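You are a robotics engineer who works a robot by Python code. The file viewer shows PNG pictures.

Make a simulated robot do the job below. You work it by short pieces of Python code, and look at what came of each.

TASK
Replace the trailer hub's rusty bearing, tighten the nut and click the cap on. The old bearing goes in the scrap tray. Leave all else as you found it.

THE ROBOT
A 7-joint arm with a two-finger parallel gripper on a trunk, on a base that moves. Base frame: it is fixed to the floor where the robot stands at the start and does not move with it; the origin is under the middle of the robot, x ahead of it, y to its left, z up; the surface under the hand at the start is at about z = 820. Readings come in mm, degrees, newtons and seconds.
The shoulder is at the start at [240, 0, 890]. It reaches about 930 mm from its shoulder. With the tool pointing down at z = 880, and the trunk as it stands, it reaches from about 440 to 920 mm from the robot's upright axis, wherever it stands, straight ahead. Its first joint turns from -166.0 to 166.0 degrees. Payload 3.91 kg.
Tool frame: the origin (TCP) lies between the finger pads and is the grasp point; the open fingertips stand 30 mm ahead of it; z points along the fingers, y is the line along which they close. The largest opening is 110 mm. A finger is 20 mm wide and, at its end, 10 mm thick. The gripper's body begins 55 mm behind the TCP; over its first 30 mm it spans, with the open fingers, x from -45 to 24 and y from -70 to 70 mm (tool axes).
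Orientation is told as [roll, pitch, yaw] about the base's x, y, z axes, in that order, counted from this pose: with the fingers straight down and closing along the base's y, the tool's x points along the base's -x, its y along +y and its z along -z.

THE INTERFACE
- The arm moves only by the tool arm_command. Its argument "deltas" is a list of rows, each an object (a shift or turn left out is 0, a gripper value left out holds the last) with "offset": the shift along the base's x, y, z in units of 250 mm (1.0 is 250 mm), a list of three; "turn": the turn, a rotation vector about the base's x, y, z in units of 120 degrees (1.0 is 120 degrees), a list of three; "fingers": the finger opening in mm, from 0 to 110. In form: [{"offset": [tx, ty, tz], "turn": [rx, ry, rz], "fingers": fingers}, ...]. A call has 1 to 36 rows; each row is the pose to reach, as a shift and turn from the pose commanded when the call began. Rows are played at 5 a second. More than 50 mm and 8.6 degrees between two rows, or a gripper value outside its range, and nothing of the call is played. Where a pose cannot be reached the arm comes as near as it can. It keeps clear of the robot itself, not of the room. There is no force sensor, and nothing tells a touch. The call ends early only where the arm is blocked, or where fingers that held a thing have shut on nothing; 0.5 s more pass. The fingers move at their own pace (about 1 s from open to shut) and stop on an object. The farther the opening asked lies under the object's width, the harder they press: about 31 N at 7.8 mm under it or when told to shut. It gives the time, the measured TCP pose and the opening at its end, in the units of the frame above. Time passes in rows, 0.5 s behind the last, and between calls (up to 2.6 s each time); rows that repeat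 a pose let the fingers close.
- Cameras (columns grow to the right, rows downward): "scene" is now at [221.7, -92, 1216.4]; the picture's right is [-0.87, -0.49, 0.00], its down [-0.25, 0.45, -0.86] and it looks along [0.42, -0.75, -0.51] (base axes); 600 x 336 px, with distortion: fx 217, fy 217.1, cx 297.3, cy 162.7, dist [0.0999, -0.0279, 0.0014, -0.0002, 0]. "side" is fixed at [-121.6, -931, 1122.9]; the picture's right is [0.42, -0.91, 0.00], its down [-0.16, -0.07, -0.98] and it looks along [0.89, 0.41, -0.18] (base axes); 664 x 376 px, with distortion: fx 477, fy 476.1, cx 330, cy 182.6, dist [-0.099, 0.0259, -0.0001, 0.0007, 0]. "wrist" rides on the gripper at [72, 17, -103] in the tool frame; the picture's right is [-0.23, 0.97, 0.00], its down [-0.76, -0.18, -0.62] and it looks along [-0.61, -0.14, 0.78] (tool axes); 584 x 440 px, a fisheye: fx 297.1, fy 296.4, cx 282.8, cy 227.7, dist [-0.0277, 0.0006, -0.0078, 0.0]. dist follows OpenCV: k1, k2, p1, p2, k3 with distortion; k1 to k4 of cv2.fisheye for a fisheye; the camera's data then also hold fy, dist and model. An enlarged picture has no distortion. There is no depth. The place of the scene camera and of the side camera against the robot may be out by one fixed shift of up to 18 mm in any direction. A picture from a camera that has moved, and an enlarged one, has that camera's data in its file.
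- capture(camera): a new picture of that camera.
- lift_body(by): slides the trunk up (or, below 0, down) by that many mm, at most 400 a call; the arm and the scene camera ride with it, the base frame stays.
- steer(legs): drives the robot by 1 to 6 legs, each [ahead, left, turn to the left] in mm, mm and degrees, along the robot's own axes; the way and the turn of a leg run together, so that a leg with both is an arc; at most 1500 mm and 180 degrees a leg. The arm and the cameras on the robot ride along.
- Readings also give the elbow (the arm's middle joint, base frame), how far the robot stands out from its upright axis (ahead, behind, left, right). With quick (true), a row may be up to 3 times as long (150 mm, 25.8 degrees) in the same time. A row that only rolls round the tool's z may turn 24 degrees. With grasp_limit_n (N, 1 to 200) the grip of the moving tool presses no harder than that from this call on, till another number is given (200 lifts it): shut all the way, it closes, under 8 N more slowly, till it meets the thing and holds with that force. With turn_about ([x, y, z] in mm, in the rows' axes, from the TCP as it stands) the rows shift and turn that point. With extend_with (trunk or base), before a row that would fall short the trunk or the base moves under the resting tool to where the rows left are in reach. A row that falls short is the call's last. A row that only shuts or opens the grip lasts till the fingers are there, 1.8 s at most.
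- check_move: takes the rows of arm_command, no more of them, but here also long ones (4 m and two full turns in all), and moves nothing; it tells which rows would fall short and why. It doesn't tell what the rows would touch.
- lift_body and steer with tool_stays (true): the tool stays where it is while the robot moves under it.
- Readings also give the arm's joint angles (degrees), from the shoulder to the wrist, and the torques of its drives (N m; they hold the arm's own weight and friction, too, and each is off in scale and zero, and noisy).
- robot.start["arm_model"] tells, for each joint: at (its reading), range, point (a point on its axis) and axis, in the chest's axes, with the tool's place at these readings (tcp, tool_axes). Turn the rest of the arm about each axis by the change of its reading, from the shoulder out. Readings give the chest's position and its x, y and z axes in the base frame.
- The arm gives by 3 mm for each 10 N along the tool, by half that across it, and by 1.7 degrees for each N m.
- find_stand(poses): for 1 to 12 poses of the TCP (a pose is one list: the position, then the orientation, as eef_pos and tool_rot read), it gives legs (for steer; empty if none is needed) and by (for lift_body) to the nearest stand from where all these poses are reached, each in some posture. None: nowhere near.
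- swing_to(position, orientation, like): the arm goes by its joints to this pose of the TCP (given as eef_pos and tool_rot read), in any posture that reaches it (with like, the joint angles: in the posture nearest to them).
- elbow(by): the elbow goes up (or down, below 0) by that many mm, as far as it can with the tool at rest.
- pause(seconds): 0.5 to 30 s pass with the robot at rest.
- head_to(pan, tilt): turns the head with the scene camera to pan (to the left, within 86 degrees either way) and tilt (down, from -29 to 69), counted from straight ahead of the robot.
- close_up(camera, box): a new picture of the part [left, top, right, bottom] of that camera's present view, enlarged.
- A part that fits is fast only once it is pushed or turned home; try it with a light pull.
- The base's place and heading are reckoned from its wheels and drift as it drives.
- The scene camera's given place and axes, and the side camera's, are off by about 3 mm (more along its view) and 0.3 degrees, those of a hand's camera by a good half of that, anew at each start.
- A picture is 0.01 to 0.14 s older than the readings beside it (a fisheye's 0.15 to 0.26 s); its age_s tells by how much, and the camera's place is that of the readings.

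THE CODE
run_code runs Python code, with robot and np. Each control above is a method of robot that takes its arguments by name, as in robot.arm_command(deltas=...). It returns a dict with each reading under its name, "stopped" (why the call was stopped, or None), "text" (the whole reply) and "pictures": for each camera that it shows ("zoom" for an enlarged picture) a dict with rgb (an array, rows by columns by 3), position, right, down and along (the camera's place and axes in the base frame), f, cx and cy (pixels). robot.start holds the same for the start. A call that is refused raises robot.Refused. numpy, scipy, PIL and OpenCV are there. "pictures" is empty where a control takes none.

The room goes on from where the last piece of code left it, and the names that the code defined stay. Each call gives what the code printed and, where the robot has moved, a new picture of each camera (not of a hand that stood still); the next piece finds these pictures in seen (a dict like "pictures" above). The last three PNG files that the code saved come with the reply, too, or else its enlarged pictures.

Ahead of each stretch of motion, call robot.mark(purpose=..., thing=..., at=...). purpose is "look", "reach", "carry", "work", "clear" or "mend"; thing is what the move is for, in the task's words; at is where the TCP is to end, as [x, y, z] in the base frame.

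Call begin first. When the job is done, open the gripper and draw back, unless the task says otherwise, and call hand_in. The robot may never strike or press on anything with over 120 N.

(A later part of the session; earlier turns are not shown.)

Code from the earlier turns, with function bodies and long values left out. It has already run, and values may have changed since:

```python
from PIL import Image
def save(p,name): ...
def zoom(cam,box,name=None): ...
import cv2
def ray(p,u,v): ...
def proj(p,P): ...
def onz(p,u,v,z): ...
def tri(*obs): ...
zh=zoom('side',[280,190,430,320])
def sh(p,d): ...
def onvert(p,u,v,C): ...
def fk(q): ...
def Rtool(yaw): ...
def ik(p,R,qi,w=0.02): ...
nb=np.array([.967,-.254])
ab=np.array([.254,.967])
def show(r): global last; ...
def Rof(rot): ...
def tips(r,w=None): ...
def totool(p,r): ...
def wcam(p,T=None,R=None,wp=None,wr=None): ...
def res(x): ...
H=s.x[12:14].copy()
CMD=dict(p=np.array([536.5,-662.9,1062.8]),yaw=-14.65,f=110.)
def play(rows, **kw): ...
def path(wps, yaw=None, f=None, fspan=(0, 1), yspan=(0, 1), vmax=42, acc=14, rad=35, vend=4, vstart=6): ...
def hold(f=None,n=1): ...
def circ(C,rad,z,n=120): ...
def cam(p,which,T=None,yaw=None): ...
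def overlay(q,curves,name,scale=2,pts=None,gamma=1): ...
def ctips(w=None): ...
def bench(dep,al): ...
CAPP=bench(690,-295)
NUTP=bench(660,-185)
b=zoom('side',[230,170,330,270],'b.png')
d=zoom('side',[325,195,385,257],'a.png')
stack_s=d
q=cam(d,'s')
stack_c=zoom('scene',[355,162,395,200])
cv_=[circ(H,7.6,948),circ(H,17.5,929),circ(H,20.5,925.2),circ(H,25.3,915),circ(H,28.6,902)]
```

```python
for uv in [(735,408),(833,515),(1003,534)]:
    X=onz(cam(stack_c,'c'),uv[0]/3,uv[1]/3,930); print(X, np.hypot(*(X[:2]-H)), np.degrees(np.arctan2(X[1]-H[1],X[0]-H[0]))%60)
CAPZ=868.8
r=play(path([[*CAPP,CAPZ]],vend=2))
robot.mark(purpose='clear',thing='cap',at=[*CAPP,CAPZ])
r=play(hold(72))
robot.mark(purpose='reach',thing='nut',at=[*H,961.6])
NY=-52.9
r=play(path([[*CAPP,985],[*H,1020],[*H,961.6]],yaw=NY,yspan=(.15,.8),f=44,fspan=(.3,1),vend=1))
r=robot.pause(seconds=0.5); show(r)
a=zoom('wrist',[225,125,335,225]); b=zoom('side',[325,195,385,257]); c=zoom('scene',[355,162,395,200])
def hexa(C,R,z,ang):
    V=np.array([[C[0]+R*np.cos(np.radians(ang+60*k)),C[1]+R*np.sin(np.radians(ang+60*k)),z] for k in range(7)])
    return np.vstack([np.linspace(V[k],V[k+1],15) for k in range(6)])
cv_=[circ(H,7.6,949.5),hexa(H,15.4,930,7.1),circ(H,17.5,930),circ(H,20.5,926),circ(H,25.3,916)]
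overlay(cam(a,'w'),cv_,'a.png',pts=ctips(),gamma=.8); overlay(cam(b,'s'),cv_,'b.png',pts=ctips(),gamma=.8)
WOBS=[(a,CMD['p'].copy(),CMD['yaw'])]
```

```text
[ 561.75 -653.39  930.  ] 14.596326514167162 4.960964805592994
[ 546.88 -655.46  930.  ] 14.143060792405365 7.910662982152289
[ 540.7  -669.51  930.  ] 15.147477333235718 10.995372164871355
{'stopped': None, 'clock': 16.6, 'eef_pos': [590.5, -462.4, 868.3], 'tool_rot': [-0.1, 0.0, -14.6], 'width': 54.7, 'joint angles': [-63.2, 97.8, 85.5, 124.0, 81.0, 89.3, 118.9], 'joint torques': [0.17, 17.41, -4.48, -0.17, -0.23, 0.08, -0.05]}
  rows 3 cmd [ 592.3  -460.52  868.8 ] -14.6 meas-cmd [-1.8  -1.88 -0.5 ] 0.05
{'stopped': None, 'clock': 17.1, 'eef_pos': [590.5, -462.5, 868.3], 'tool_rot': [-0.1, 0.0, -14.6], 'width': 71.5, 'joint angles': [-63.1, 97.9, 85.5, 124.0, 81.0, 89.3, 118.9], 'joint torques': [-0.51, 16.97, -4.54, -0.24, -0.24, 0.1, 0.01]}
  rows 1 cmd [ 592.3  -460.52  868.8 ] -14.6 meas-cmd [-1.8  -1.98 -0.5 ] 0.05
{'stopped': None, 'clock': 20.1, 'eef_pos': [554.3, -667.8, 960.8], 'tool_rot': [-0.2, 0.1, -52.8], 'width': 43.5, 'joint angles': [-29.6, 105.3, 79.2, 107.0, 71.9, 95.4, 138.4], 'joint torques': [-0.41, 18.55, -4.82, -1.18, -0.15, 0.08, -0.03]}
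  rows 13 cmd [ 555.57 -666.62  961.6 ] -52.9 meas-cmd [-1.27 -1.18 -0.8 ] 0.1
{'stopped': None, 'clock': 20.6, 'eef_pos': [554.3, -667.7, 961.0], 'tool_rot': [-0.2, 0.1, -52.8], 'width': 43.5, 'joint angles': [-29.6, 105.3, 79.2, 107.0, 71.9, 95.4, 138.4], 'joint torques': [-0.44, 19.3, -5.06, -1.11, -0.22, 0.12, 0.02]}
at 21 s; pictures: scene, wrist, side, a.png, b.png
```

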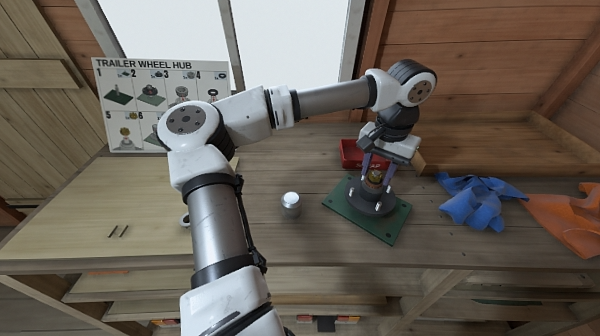

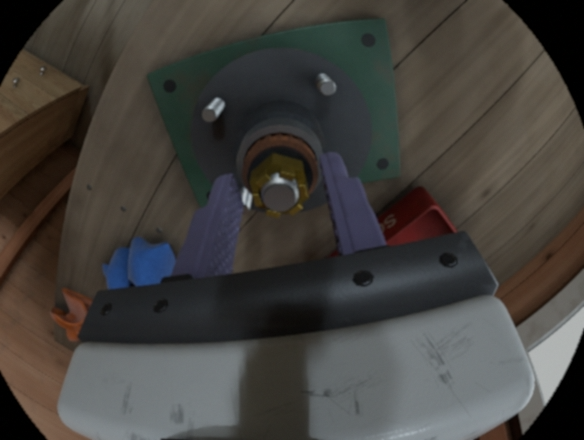

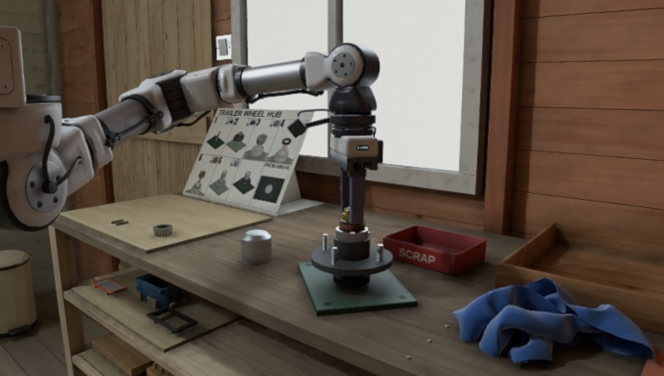

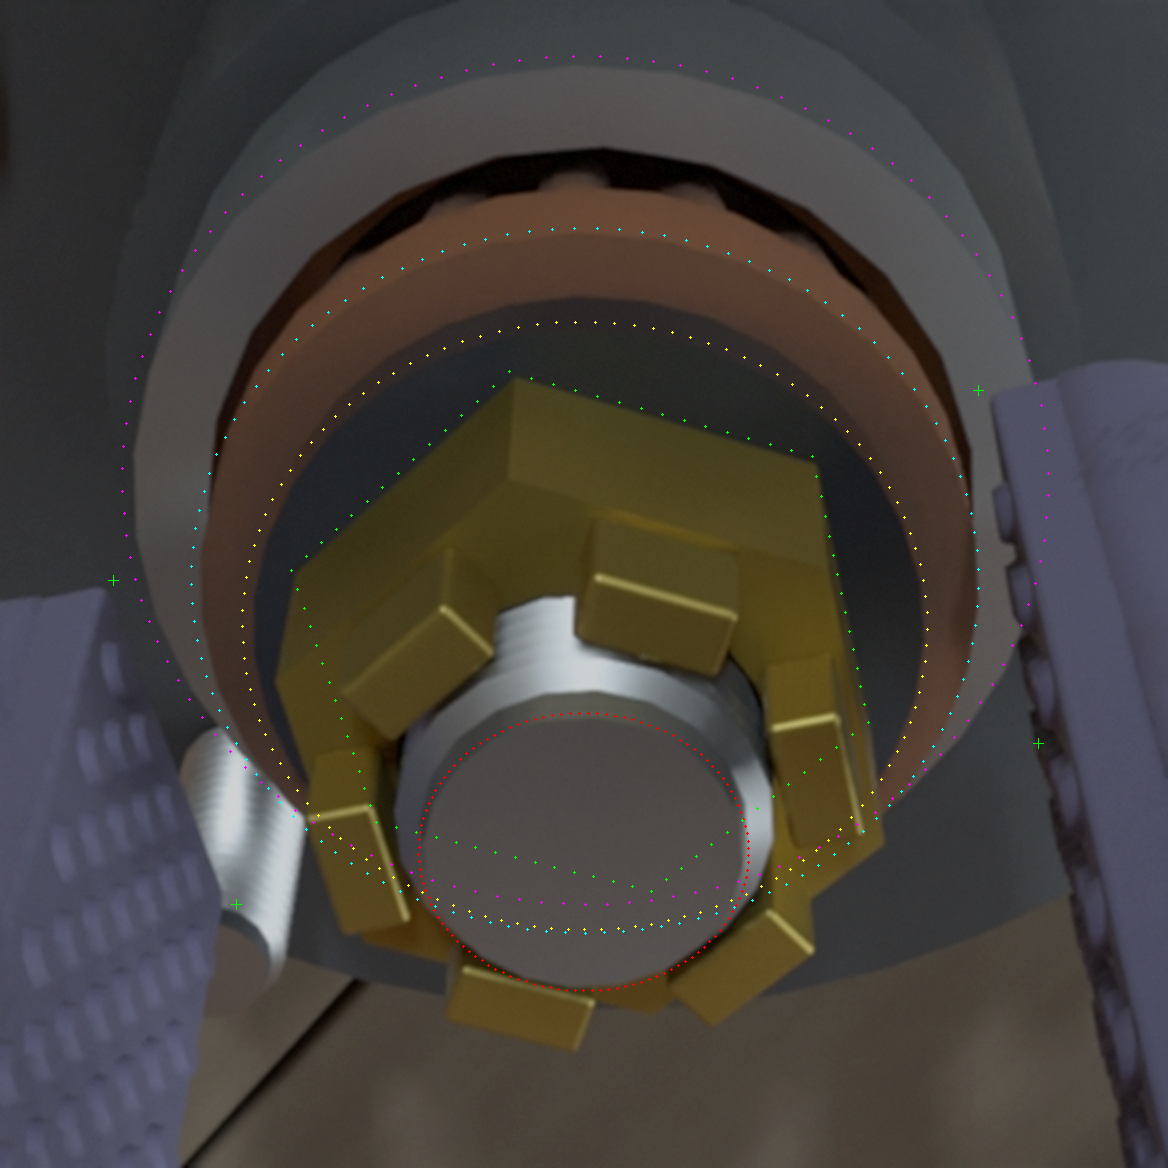

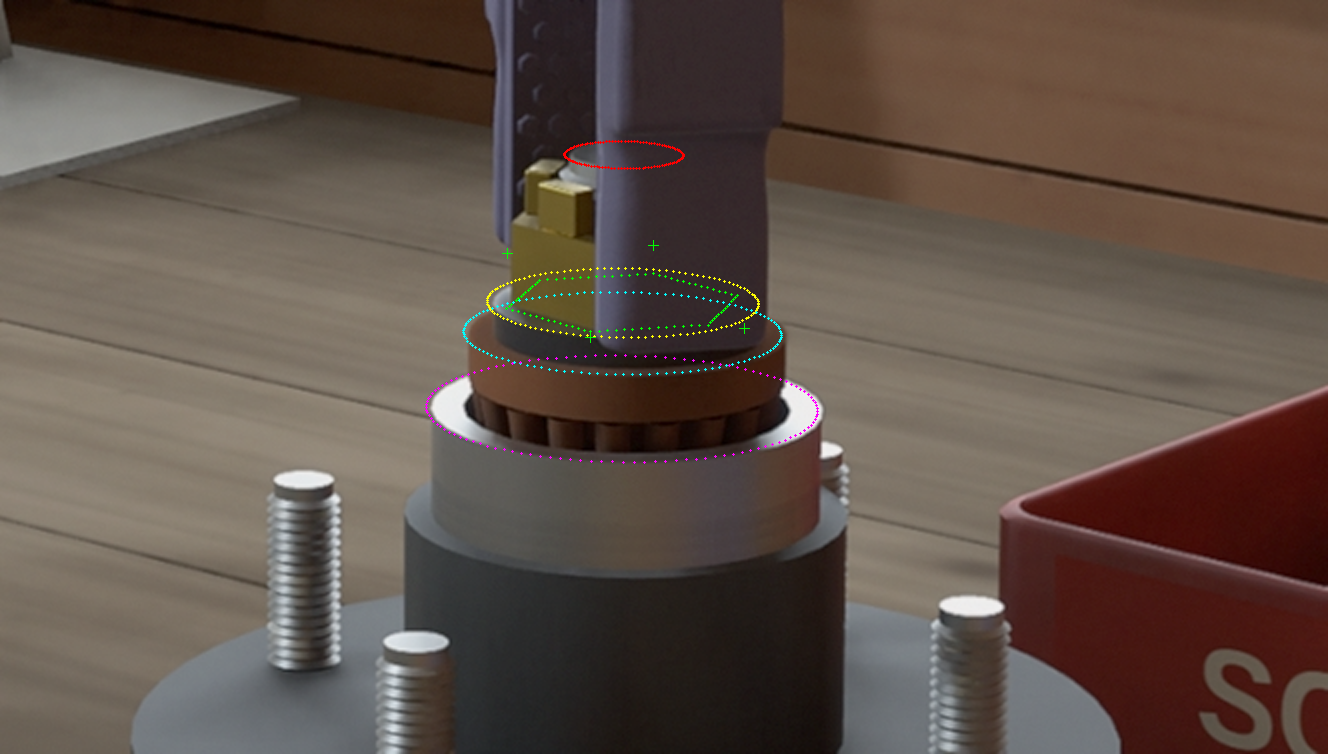

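```python
def roll(to,step=23.5,first=(),dz=0):
    y0=CMD['yaw']; sg=np.sign(to-y0); ys=[]; y=y0
    for s_ in first: y+=sg*s_; ys.append(y)
    n=int(np.ceil(abs(to-y)/step)); ys+=list(np.linspace(y,to,n+1)[1:])
    return [(CMD['p'][0],CMD['p'][1],CMD['p'][2]+dz*(k-y0)/(to-y0),k,None) for k in ys]
robot.mark(purpose='work',thing='nut',at=[*H,961.6])
r=play(hold(0)+roll(NY+240,first=(6,12,18)))
a=zoom('wrist',[225,125,335,225]); b=zoom('side',[325,195,385,257]); c=zoom('scene',[355,162,395,200],'c.png')
cv_=[circ(H,7.5,949.5),hexa(H,15.1,930,7.1),circ(H,17,930),circ(H,20.2,926),circ(H,25,916)]
overlay(cam(a,'w'),cv_,'a.png',pts=ctips(),gamma=.8); overlay(cam(b,'s'),cv_,'b.png',pts=ctips(),gamma=.8)
```

```text
{'stopped': None, 'clock': 24.1, 'eef_pos': [554.4, -667.9, 962.9], 'tool_rot': [0.0, 0.1, -172.5], 'width': 26.1, 'joint angles': [-30.5, 111.0, 83.0, 107.0, 68.0, 90.3, -99.9], 'joint torques': [-1.53, 17.88, -3.44, -1.14, -0.14, 0.57, -0.04]}
  rows 13 cmd [ 555.57 -666.62  961.6 ] 187.1 meas-cmd [-1.17 -1.28  1.3 ] 0.4
at 24 s; pictures: scene, wrist, side, c.png, a.png, b.png
```

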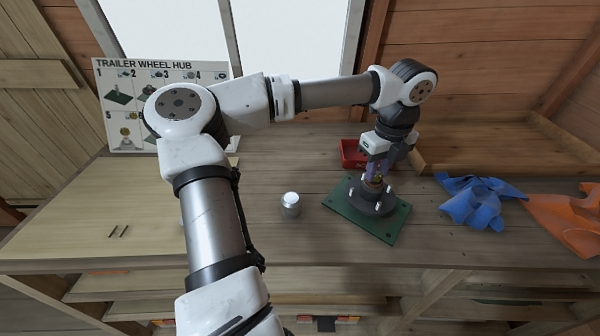

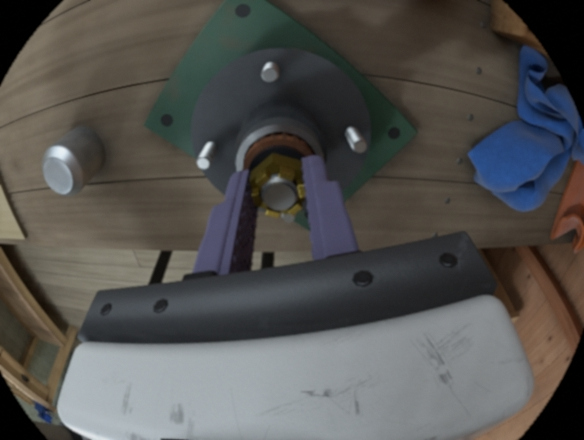

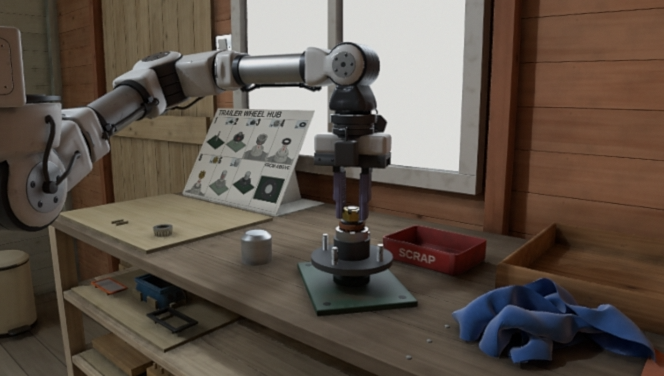

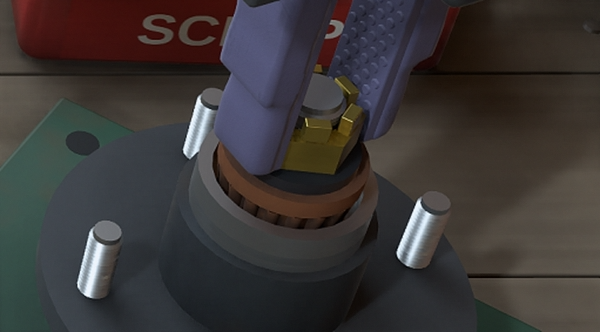

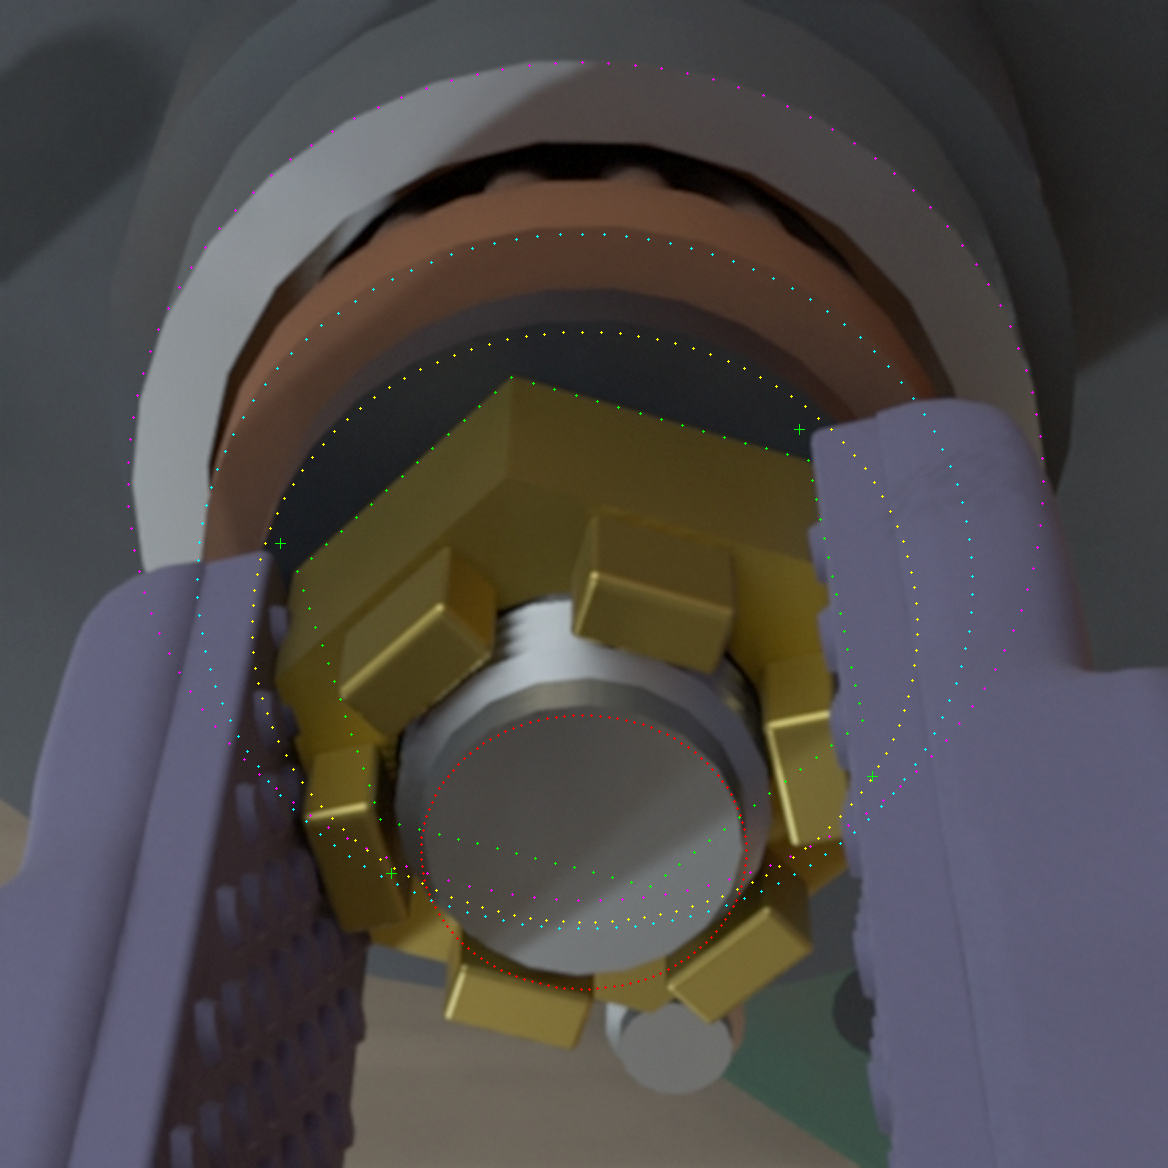

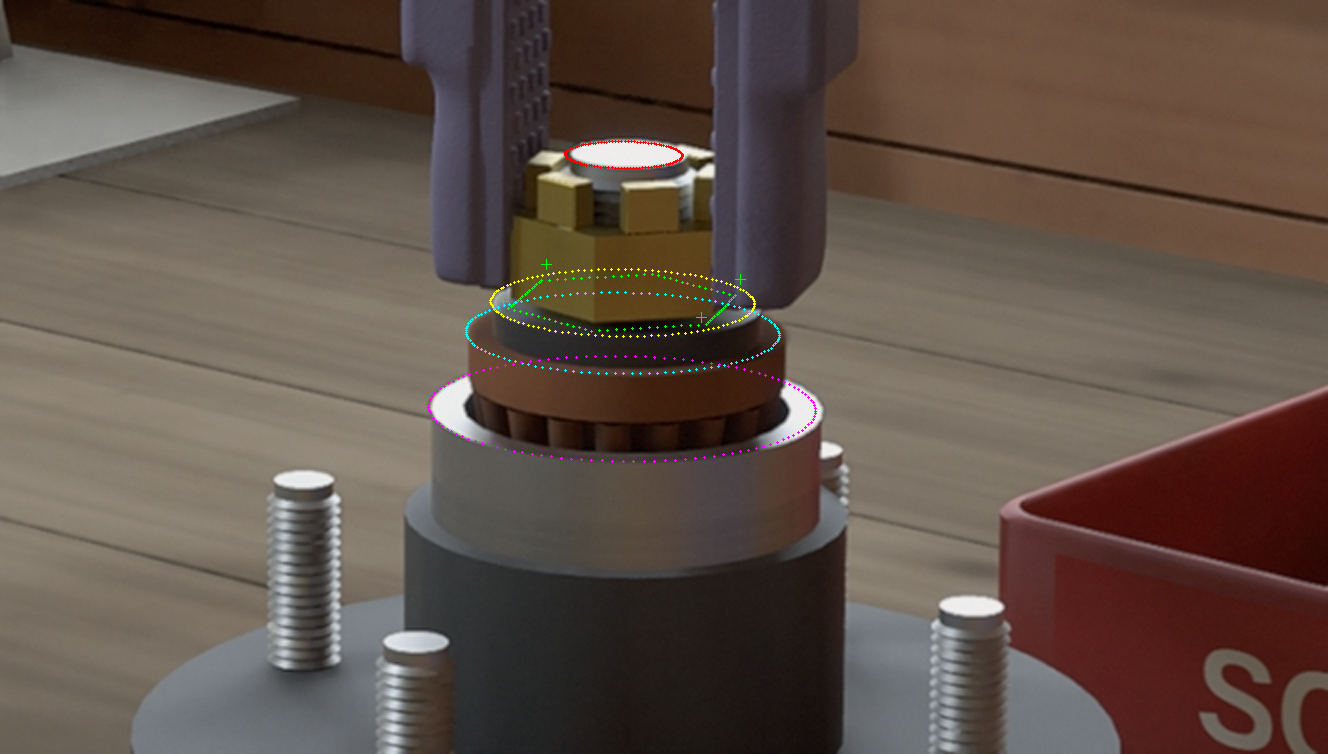

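```python
rows=roll(NY+300,dz=3.0)
try: r=play(rows)
except robot.Refused as e:
    print('refused',e); r=play(roll(NY+300)+[(*H,964.6,NY+300,None)])
b=zoom('side',[325,195,385,257]); c=zoom('scene',[355,162,395,200],'c.png')
def sbs(ims,name,box=(200,20,440,260),scale=3):
    Image.fromarray(np.hstack([cv2.resize((255*(i['rgb'][box[1]:box[3],box[0]:box[2]]/255.)**.75).astype(np.uint8),None,fx=scale,fy=scale,interpolation=cv2.INTER_CUBIC) for i in ims])).save(name)
sbs([stack_s,b],'b.png')
a=zoom('wrist',[225,125,335,225],'a.png')
```

```text
{'stopped': None, 'clock': 25.0, 'eef_pos': [554.3, -667.7, 963.2], 'tool_rot': [-0.2, 0.2, -112.7], 'width': 26.1, 'joint angles': [-30.5, 111.4, 83.2, 106.9, 67.5, 90.1, -159.5], 'joint torques': [-1.04, 20.15, -5.71, -2.39, 0.39, 0.27, 0.01]}
  rows 3 cmd [ 555.57 -666.62  964.6 ] 247.1 meas-cmd [-1.27 -1.08 -1.4 ] 0.2
at 25 s; pictures: scene, wrist, side, c.png, b.png, a.png
```

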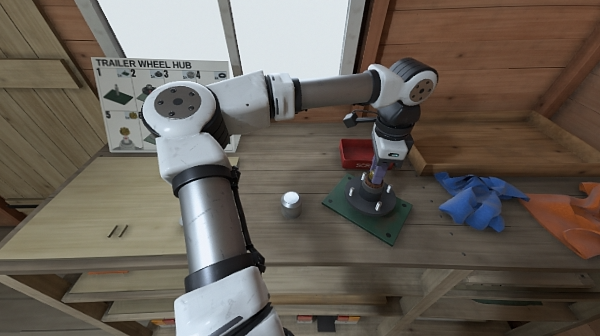

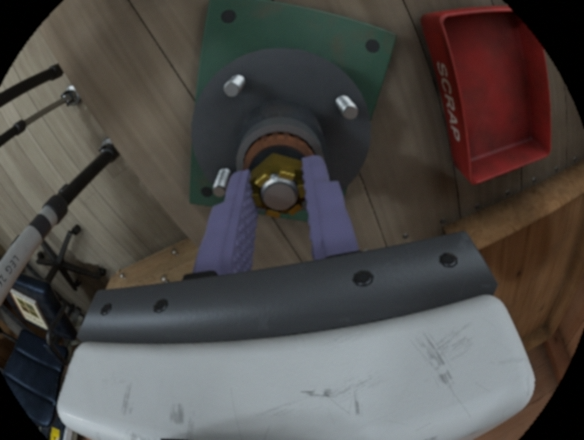

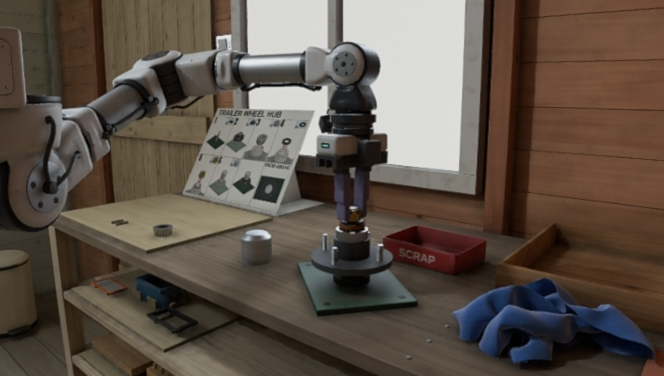

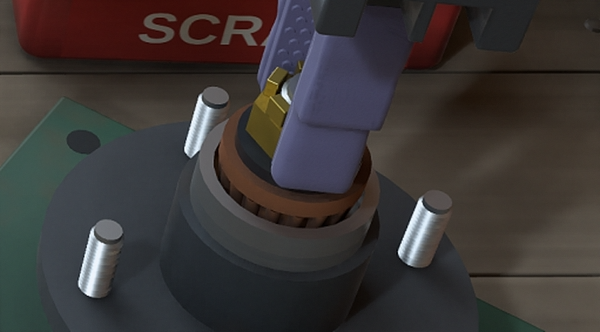

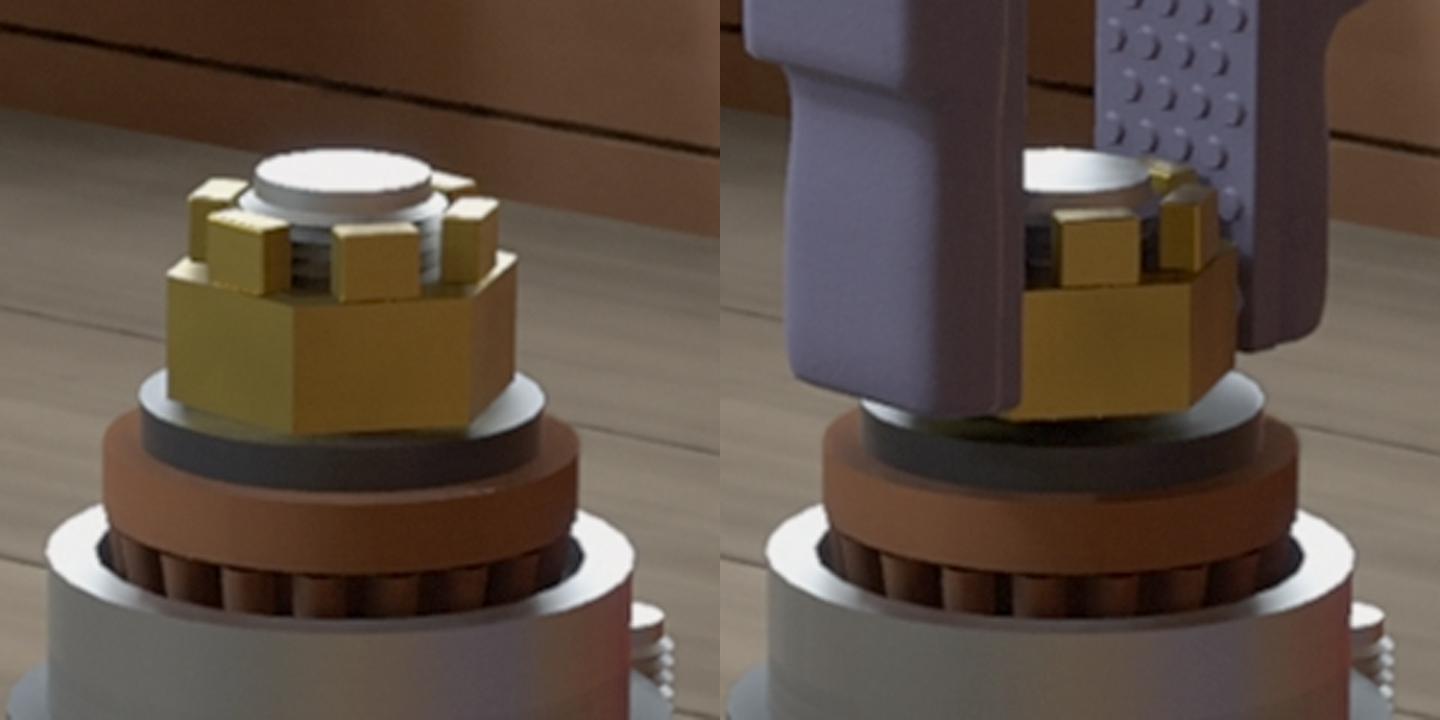

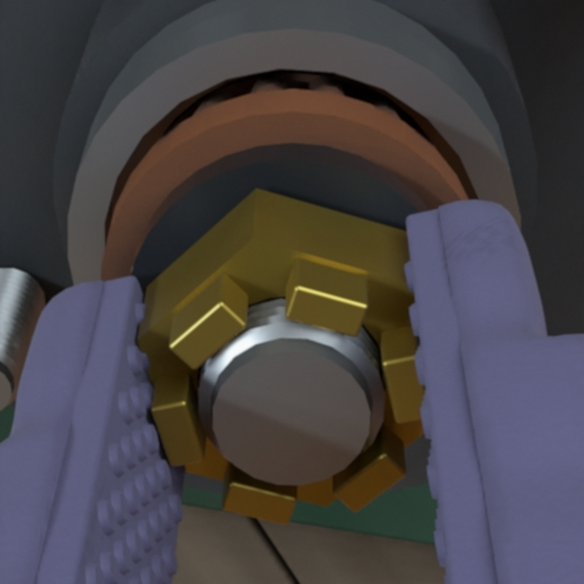

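```python
turned=300
def unscrew():
    global turned
    zt=961.6+turned/360*1.5
    play(hold(38)+roll(NY,dz=zt-CMD['p'][2]))
    r=play(hold(0)+roll(NY+300,first=(14,),dz=3.2))
    turned+=300
    b=zoom('side',[325,195,385,257]); sbs([stack_s,b],'b.png')
    a=zoom('wrist',[225,125,335,225],'a.png')
robot.mark(purpose='work',thing='nut',at=[*H,966])
unscrew()
```

```text
{'stopped': None, 'clock': 28.5, 'eef_pos': [555.4, -668.3, 963.0], 'tool_rot': [-0.2, -0.1, -52.9], 'width': 38.2, 'joint angles': [-28.7, 101.0, 76.0, 107.2, 75.2, 99.7, 137.2], 'joint torques': [-0.47, 19.61, -4.69, -0.67, -0.15, 0.02, -0.02]}
  rows 14 cmd [ 555.57 -666.62  962.85] -52.9 meas-cmd [-0.17 -1.68  0.15] 0.0
{'stopped': None, 'clock': 32.4, 'eef_pos': [554.7, -667.5, 963.8], 'tool_rot': [-0.2, -0.1, -112.6], 'width': 26.2, 'joint angles': [-30.9, 113.5, 84.5, 107.0, 65.9, 88.1, -158.8], 'joint torques': [-0.7, 20.0, -5.89, -2.34, -0.1, -0.03, 0.0]}
  rows 15 cmd [ 555.57 -666.62  966.05] 247.1 meas-cmd [-0.87 -0.88 -2.25] 0.3
at 32 s; pictures: scene, wrist, side, b.png, a.png
```

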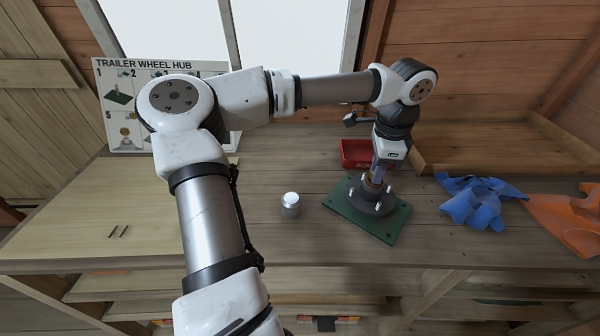

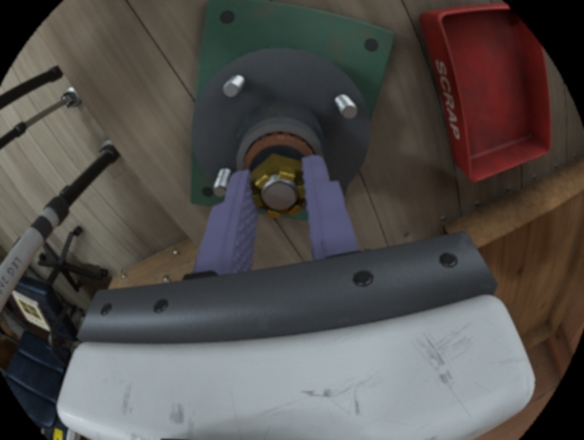

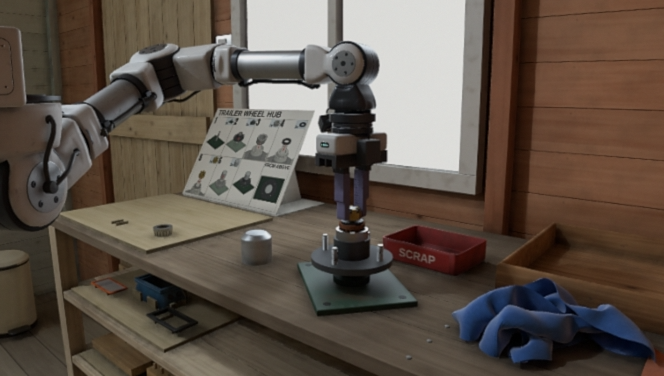

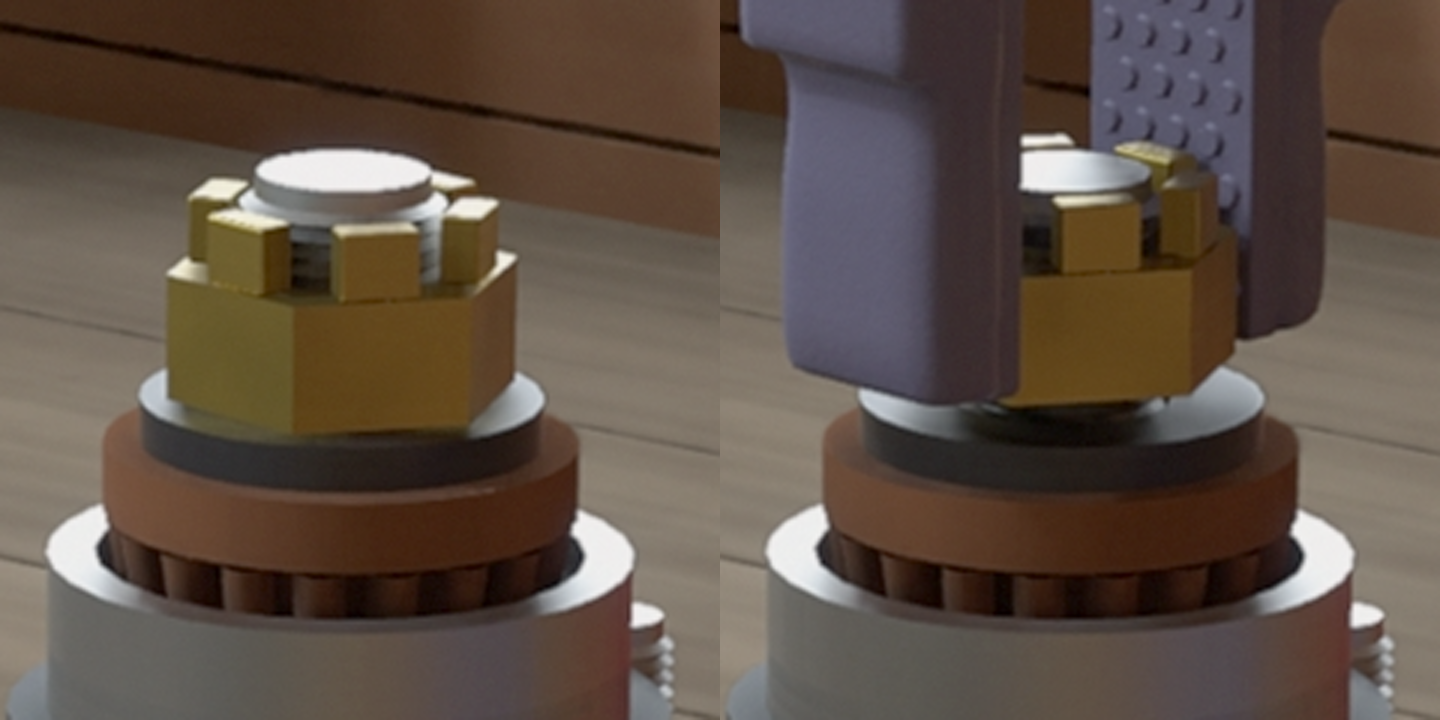

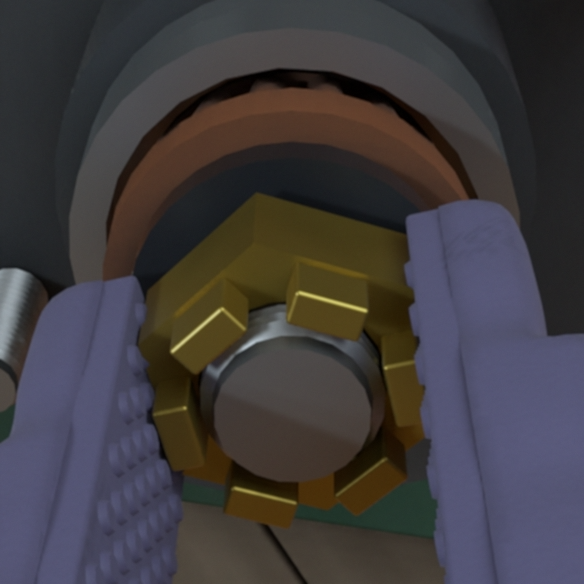

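```python
robot.mark(purpose='work',thing='nut',at=[*H,967.3])
unscrew()
```

```text
{'stopped': None, 'clock': 35.8, 'eef_pos': [554.7, -667.6, 963.9], 'tool_rot': [-0.2, 0.1, -53.0], 'width': 38.2, 'joint angles': [-29.0, 102.7, 77.1, 106.9, 73.8, 98.3, 137.9], 'joint torques': [-0.65, 19.08, -4.57, -0.95, -0.26, 0.02, -0.03]}
  rows 14 cmd [ 555.57 -666.62  964.1 ] -52.9 meas-cmd [-0.87 -0.98 -0.2 ] -0.1
{'stopped': None, 'clock': 39.9, 'eef_pos': [555.0, -668.1, 965.8], 'tool_rot': [-0.1, 0.1, -112.7], 'width': 26.0, 'joint angles': [-30.5, 111.5, 83.0, 106.8, 67.4, 90.2, -159.6], 'joint torques': [-0.84, 20.46, -5.84, -2.44, 0.08, 0.23, -0.05]}
  rows 15 cmd [ 555.57 -666.62  967.3 ] 247.1 meas-cmd [-0.57 -1.48 -1.5 ] 0.2
at 40 s; pictures: scene, wrist, side, b.png, a.png
```

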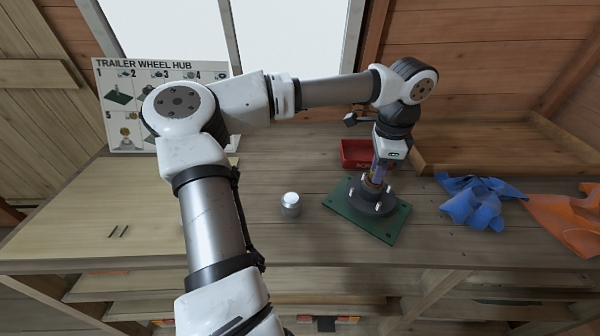

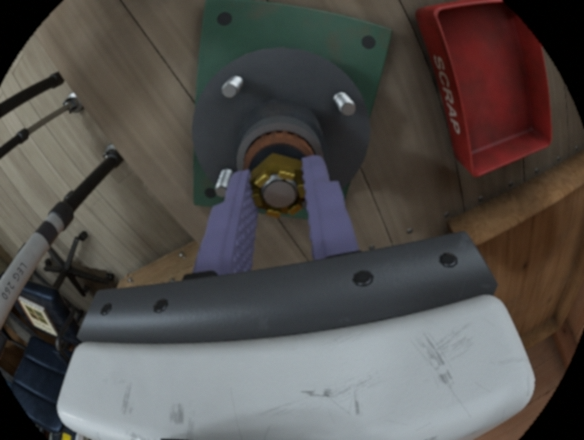

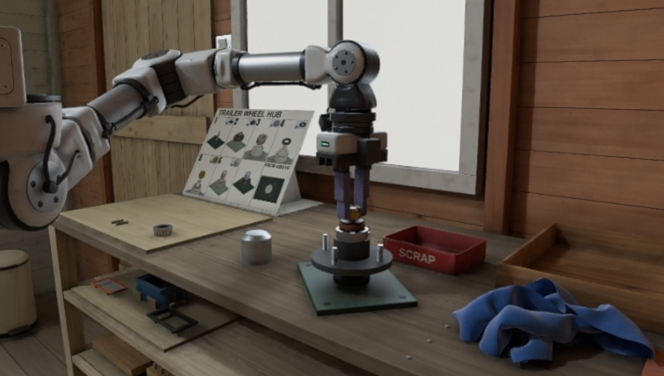

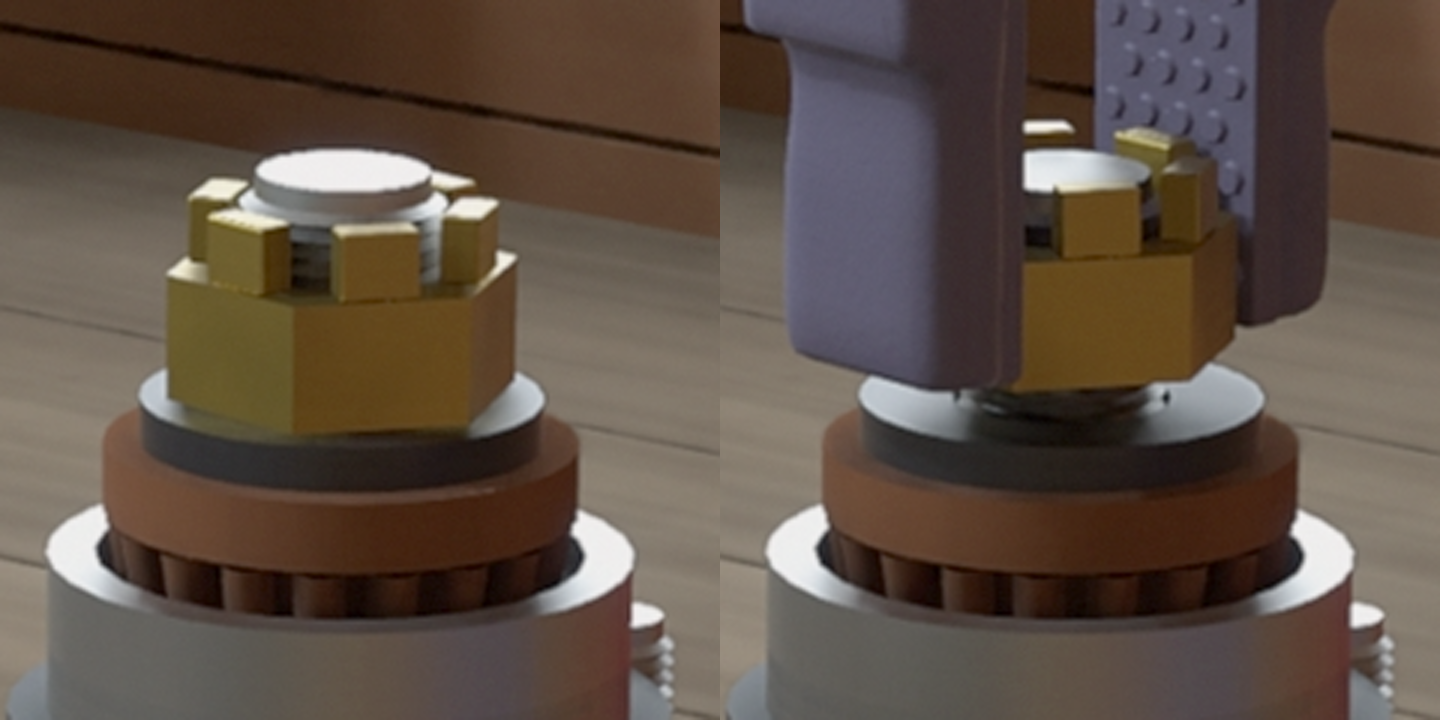

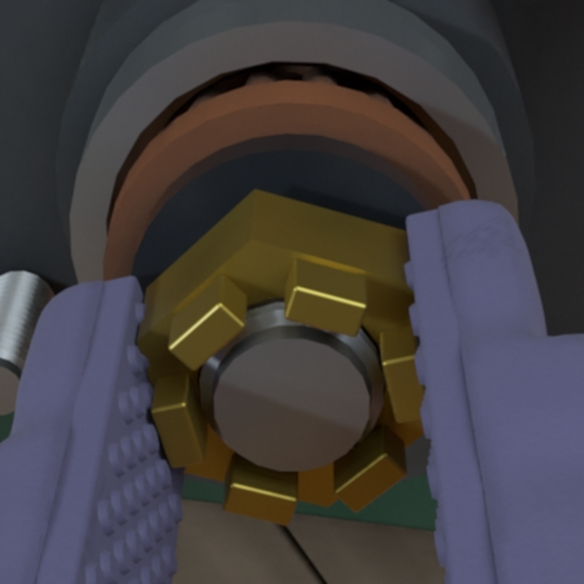

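```python
robot.mark(purpose='work',thing='nut',at=[*H,968.5])
unscrew()
```

```text
{'stopped': None, 'clock': 43.4, 'eef_pos': [554.5, -667.3, 965.2], 'tool_rot': [-0.2, -0.1, -53.0], 'width': 38.2, 'joint angles': [-28.7, 100.7, 75.5, 107.2, 75.2, 100.1, 137.2], 'joint torques': [-0.09, 19.7, -4.84, -0.78, -0.12, 0.1, -0.01]}
  rows 14 cmd [ 555.57 -666.62  965.35] -52.9 meas-cmd [-1.07 -0.68 -0.15] -0.1
{'stopped': None, 'clock': 47.3, 'eef_pos': [555.7, -668.0, 966.5], 'tool_rot': [-0.1, 0.0, -112.8], 'width': 25.9, 'joint angles': [-30.8, 113.0, 83.9, 106.8, 66.2, 89.0, -158.8], 'joint torques': [-0.62, 20.4, -6.0, -2.28, -0.05, 0.18, -0.02]}
  rows 15 cmd [ 555.57 -666.62  968.55] 247.1 meas-cmd [ 0.13 -1.38 -2.05] 0.1
at 47 s; pictures: scene, wrist, side, b.png, a.png
```

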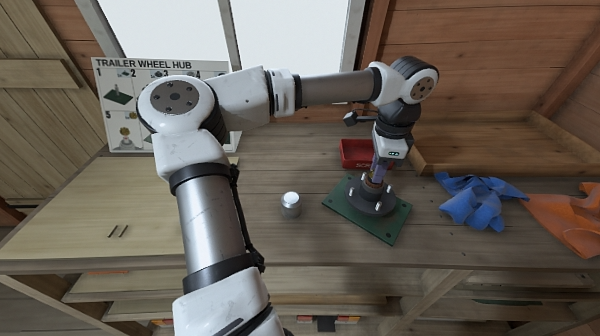

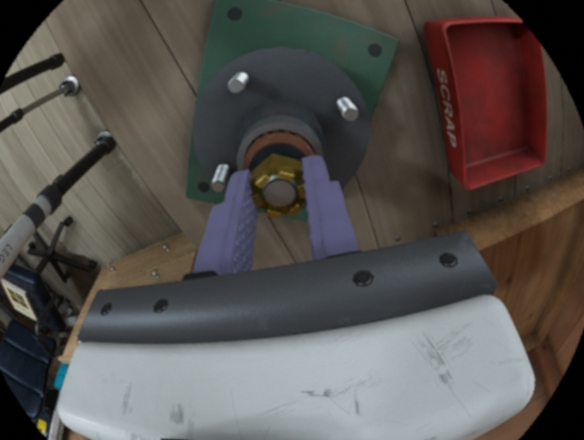

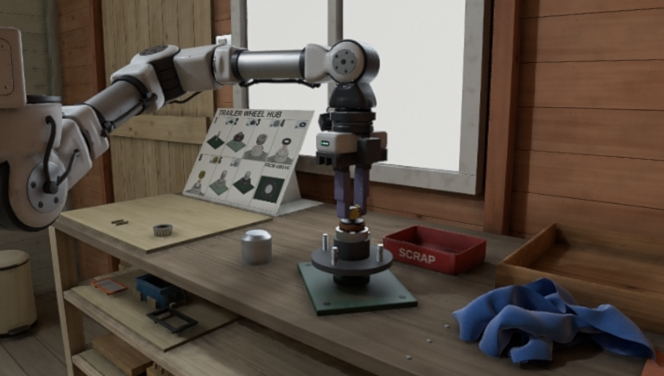

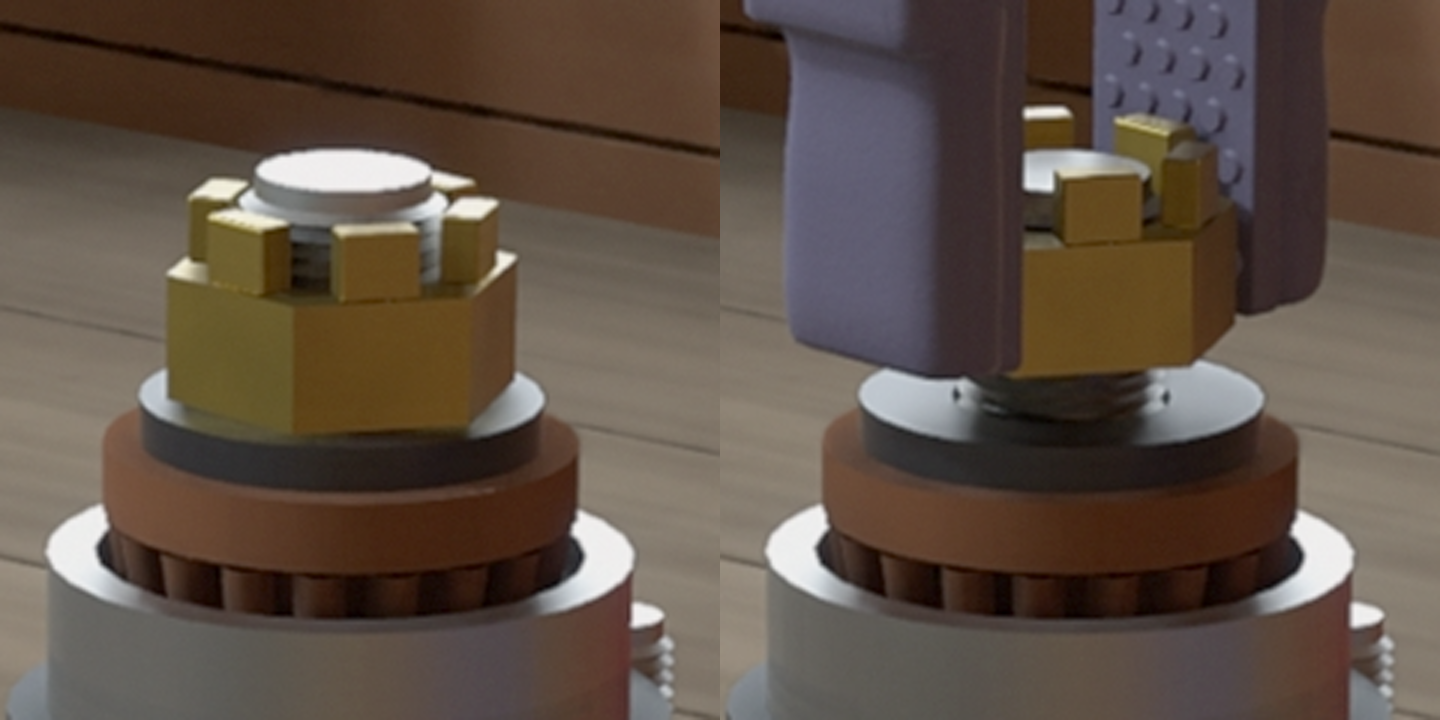

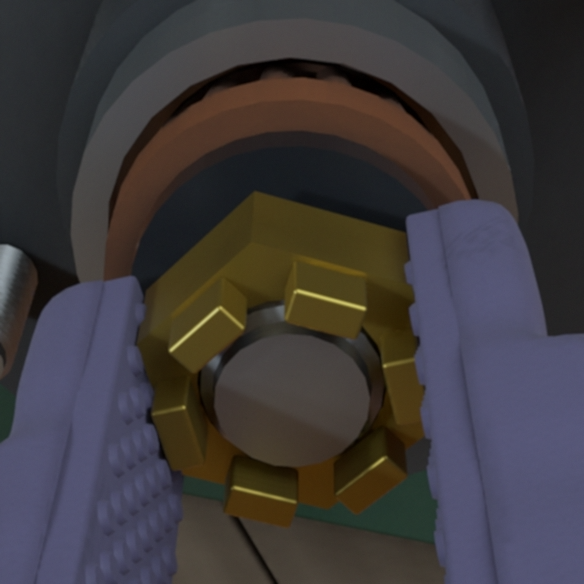

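```python
for i in range(4):
    robot.mark(purpose='work',thing='nut',at=[*H,961.6+turned/240+3.2])
    unscrew()
    dz=last['eef_pos'][2]-CMD['p'][2]
    if last['stopped'] or dz>-1.0 or last['joint torques'][3]>-1.75 or abs(last['width']-26.1)>.6: break
print(turned)
```

```text
{'stopped': None, 'clock': 50.9, 'eef_pos': [555.7, -667.7, 966.0], 'tool_rot': [-0.3, 0.0, -52.9], 'width': 38.1, 'joint angles': [-28.8, 101.7, 76.0, 106.9, 74.4, 99.5, 137.4], 'joint torques': [-0.36, 19.55, -4.87, -0.63, -0.13, 0.12, -0.04]}
  rows 14 cmd [ 555.57 -666.62  966.6 ] -52.9 meas-cmd [ 0.13 -1.08 -0.6 ] 0.0
{'stopped': None, 'clock': 55.0, 'eef_pos': [554.7, -666.6, 969.7], 'tool_rot': [0.0, 0.0, -112.8], 'width': 26.3, 'joint angles': [-30.6, 111.0, 82.1, 106.8, 67.7, 91.1, -159.7], 'joint torques': [-0.11, 18.9, -4.63, -1.83, 0.0, 0.15, -0.05]}
  rows 15 cmd [ 555.57 -666.62  969.8 ] 247.1 meas-cmd [-0.87  0.02 -0.1 ] 0.1
1500
at 55 s; pictures: scene, wrist, side, b.png, a.png
```

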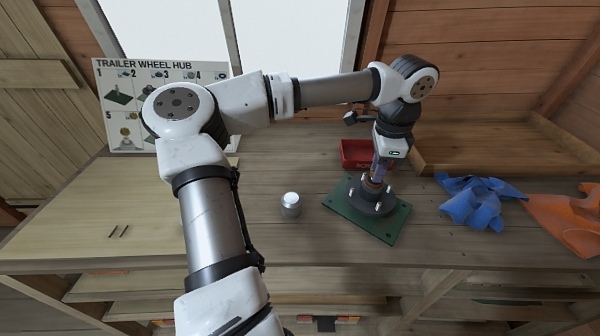

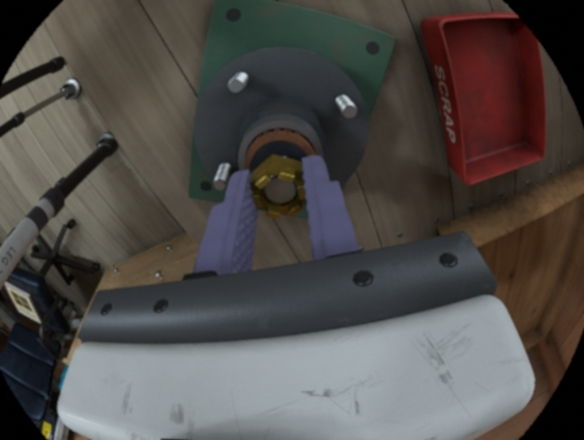

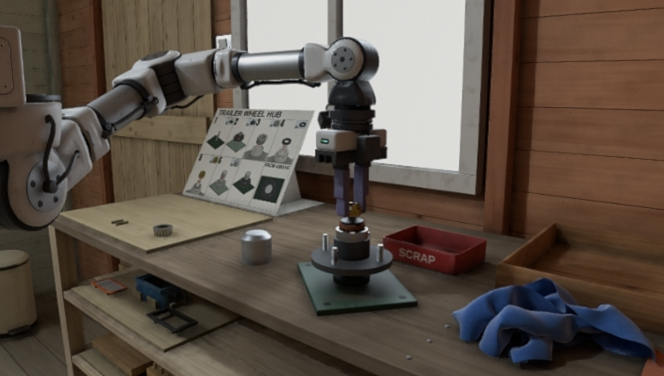

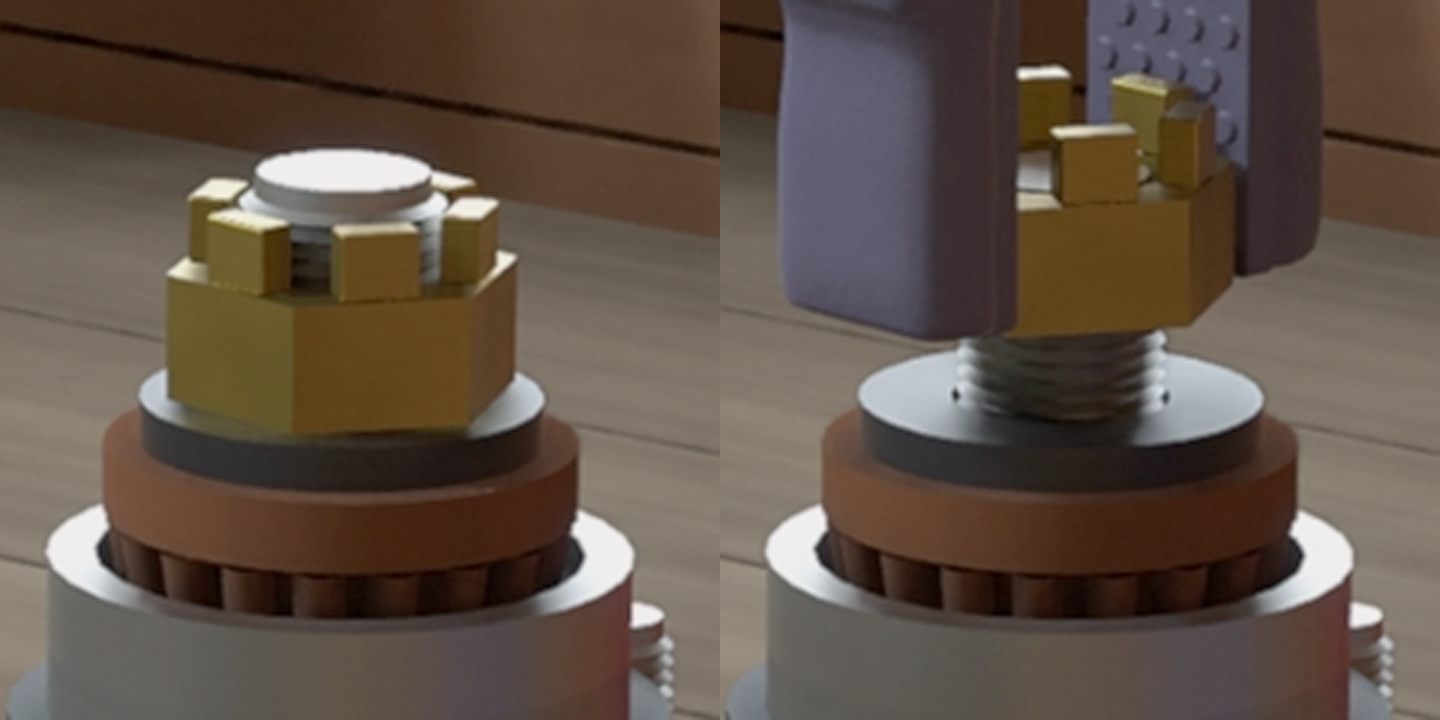

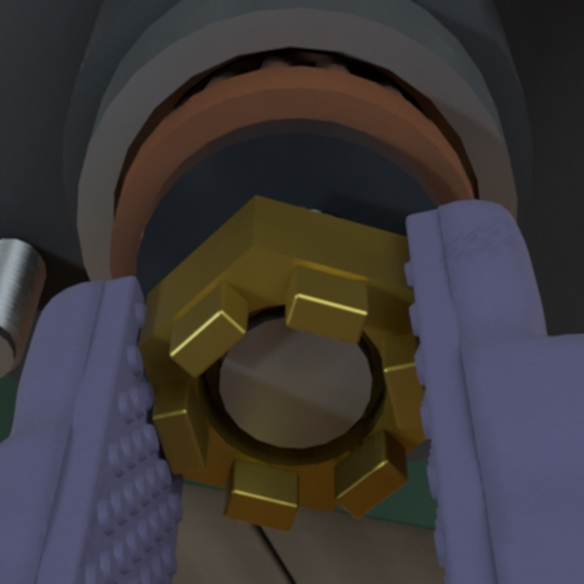

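```python
nut_hand=zoom('wrist',[225,125,335,225])
b=zoom('side',[230,170,330,270])
overlay(cam(b,'s'),[circ(CAPP,20,874.2),circ(CAPP,28,820.8)],'a.png',gamma=.8)
```

```text
at 55 s; pictures: a.png
```

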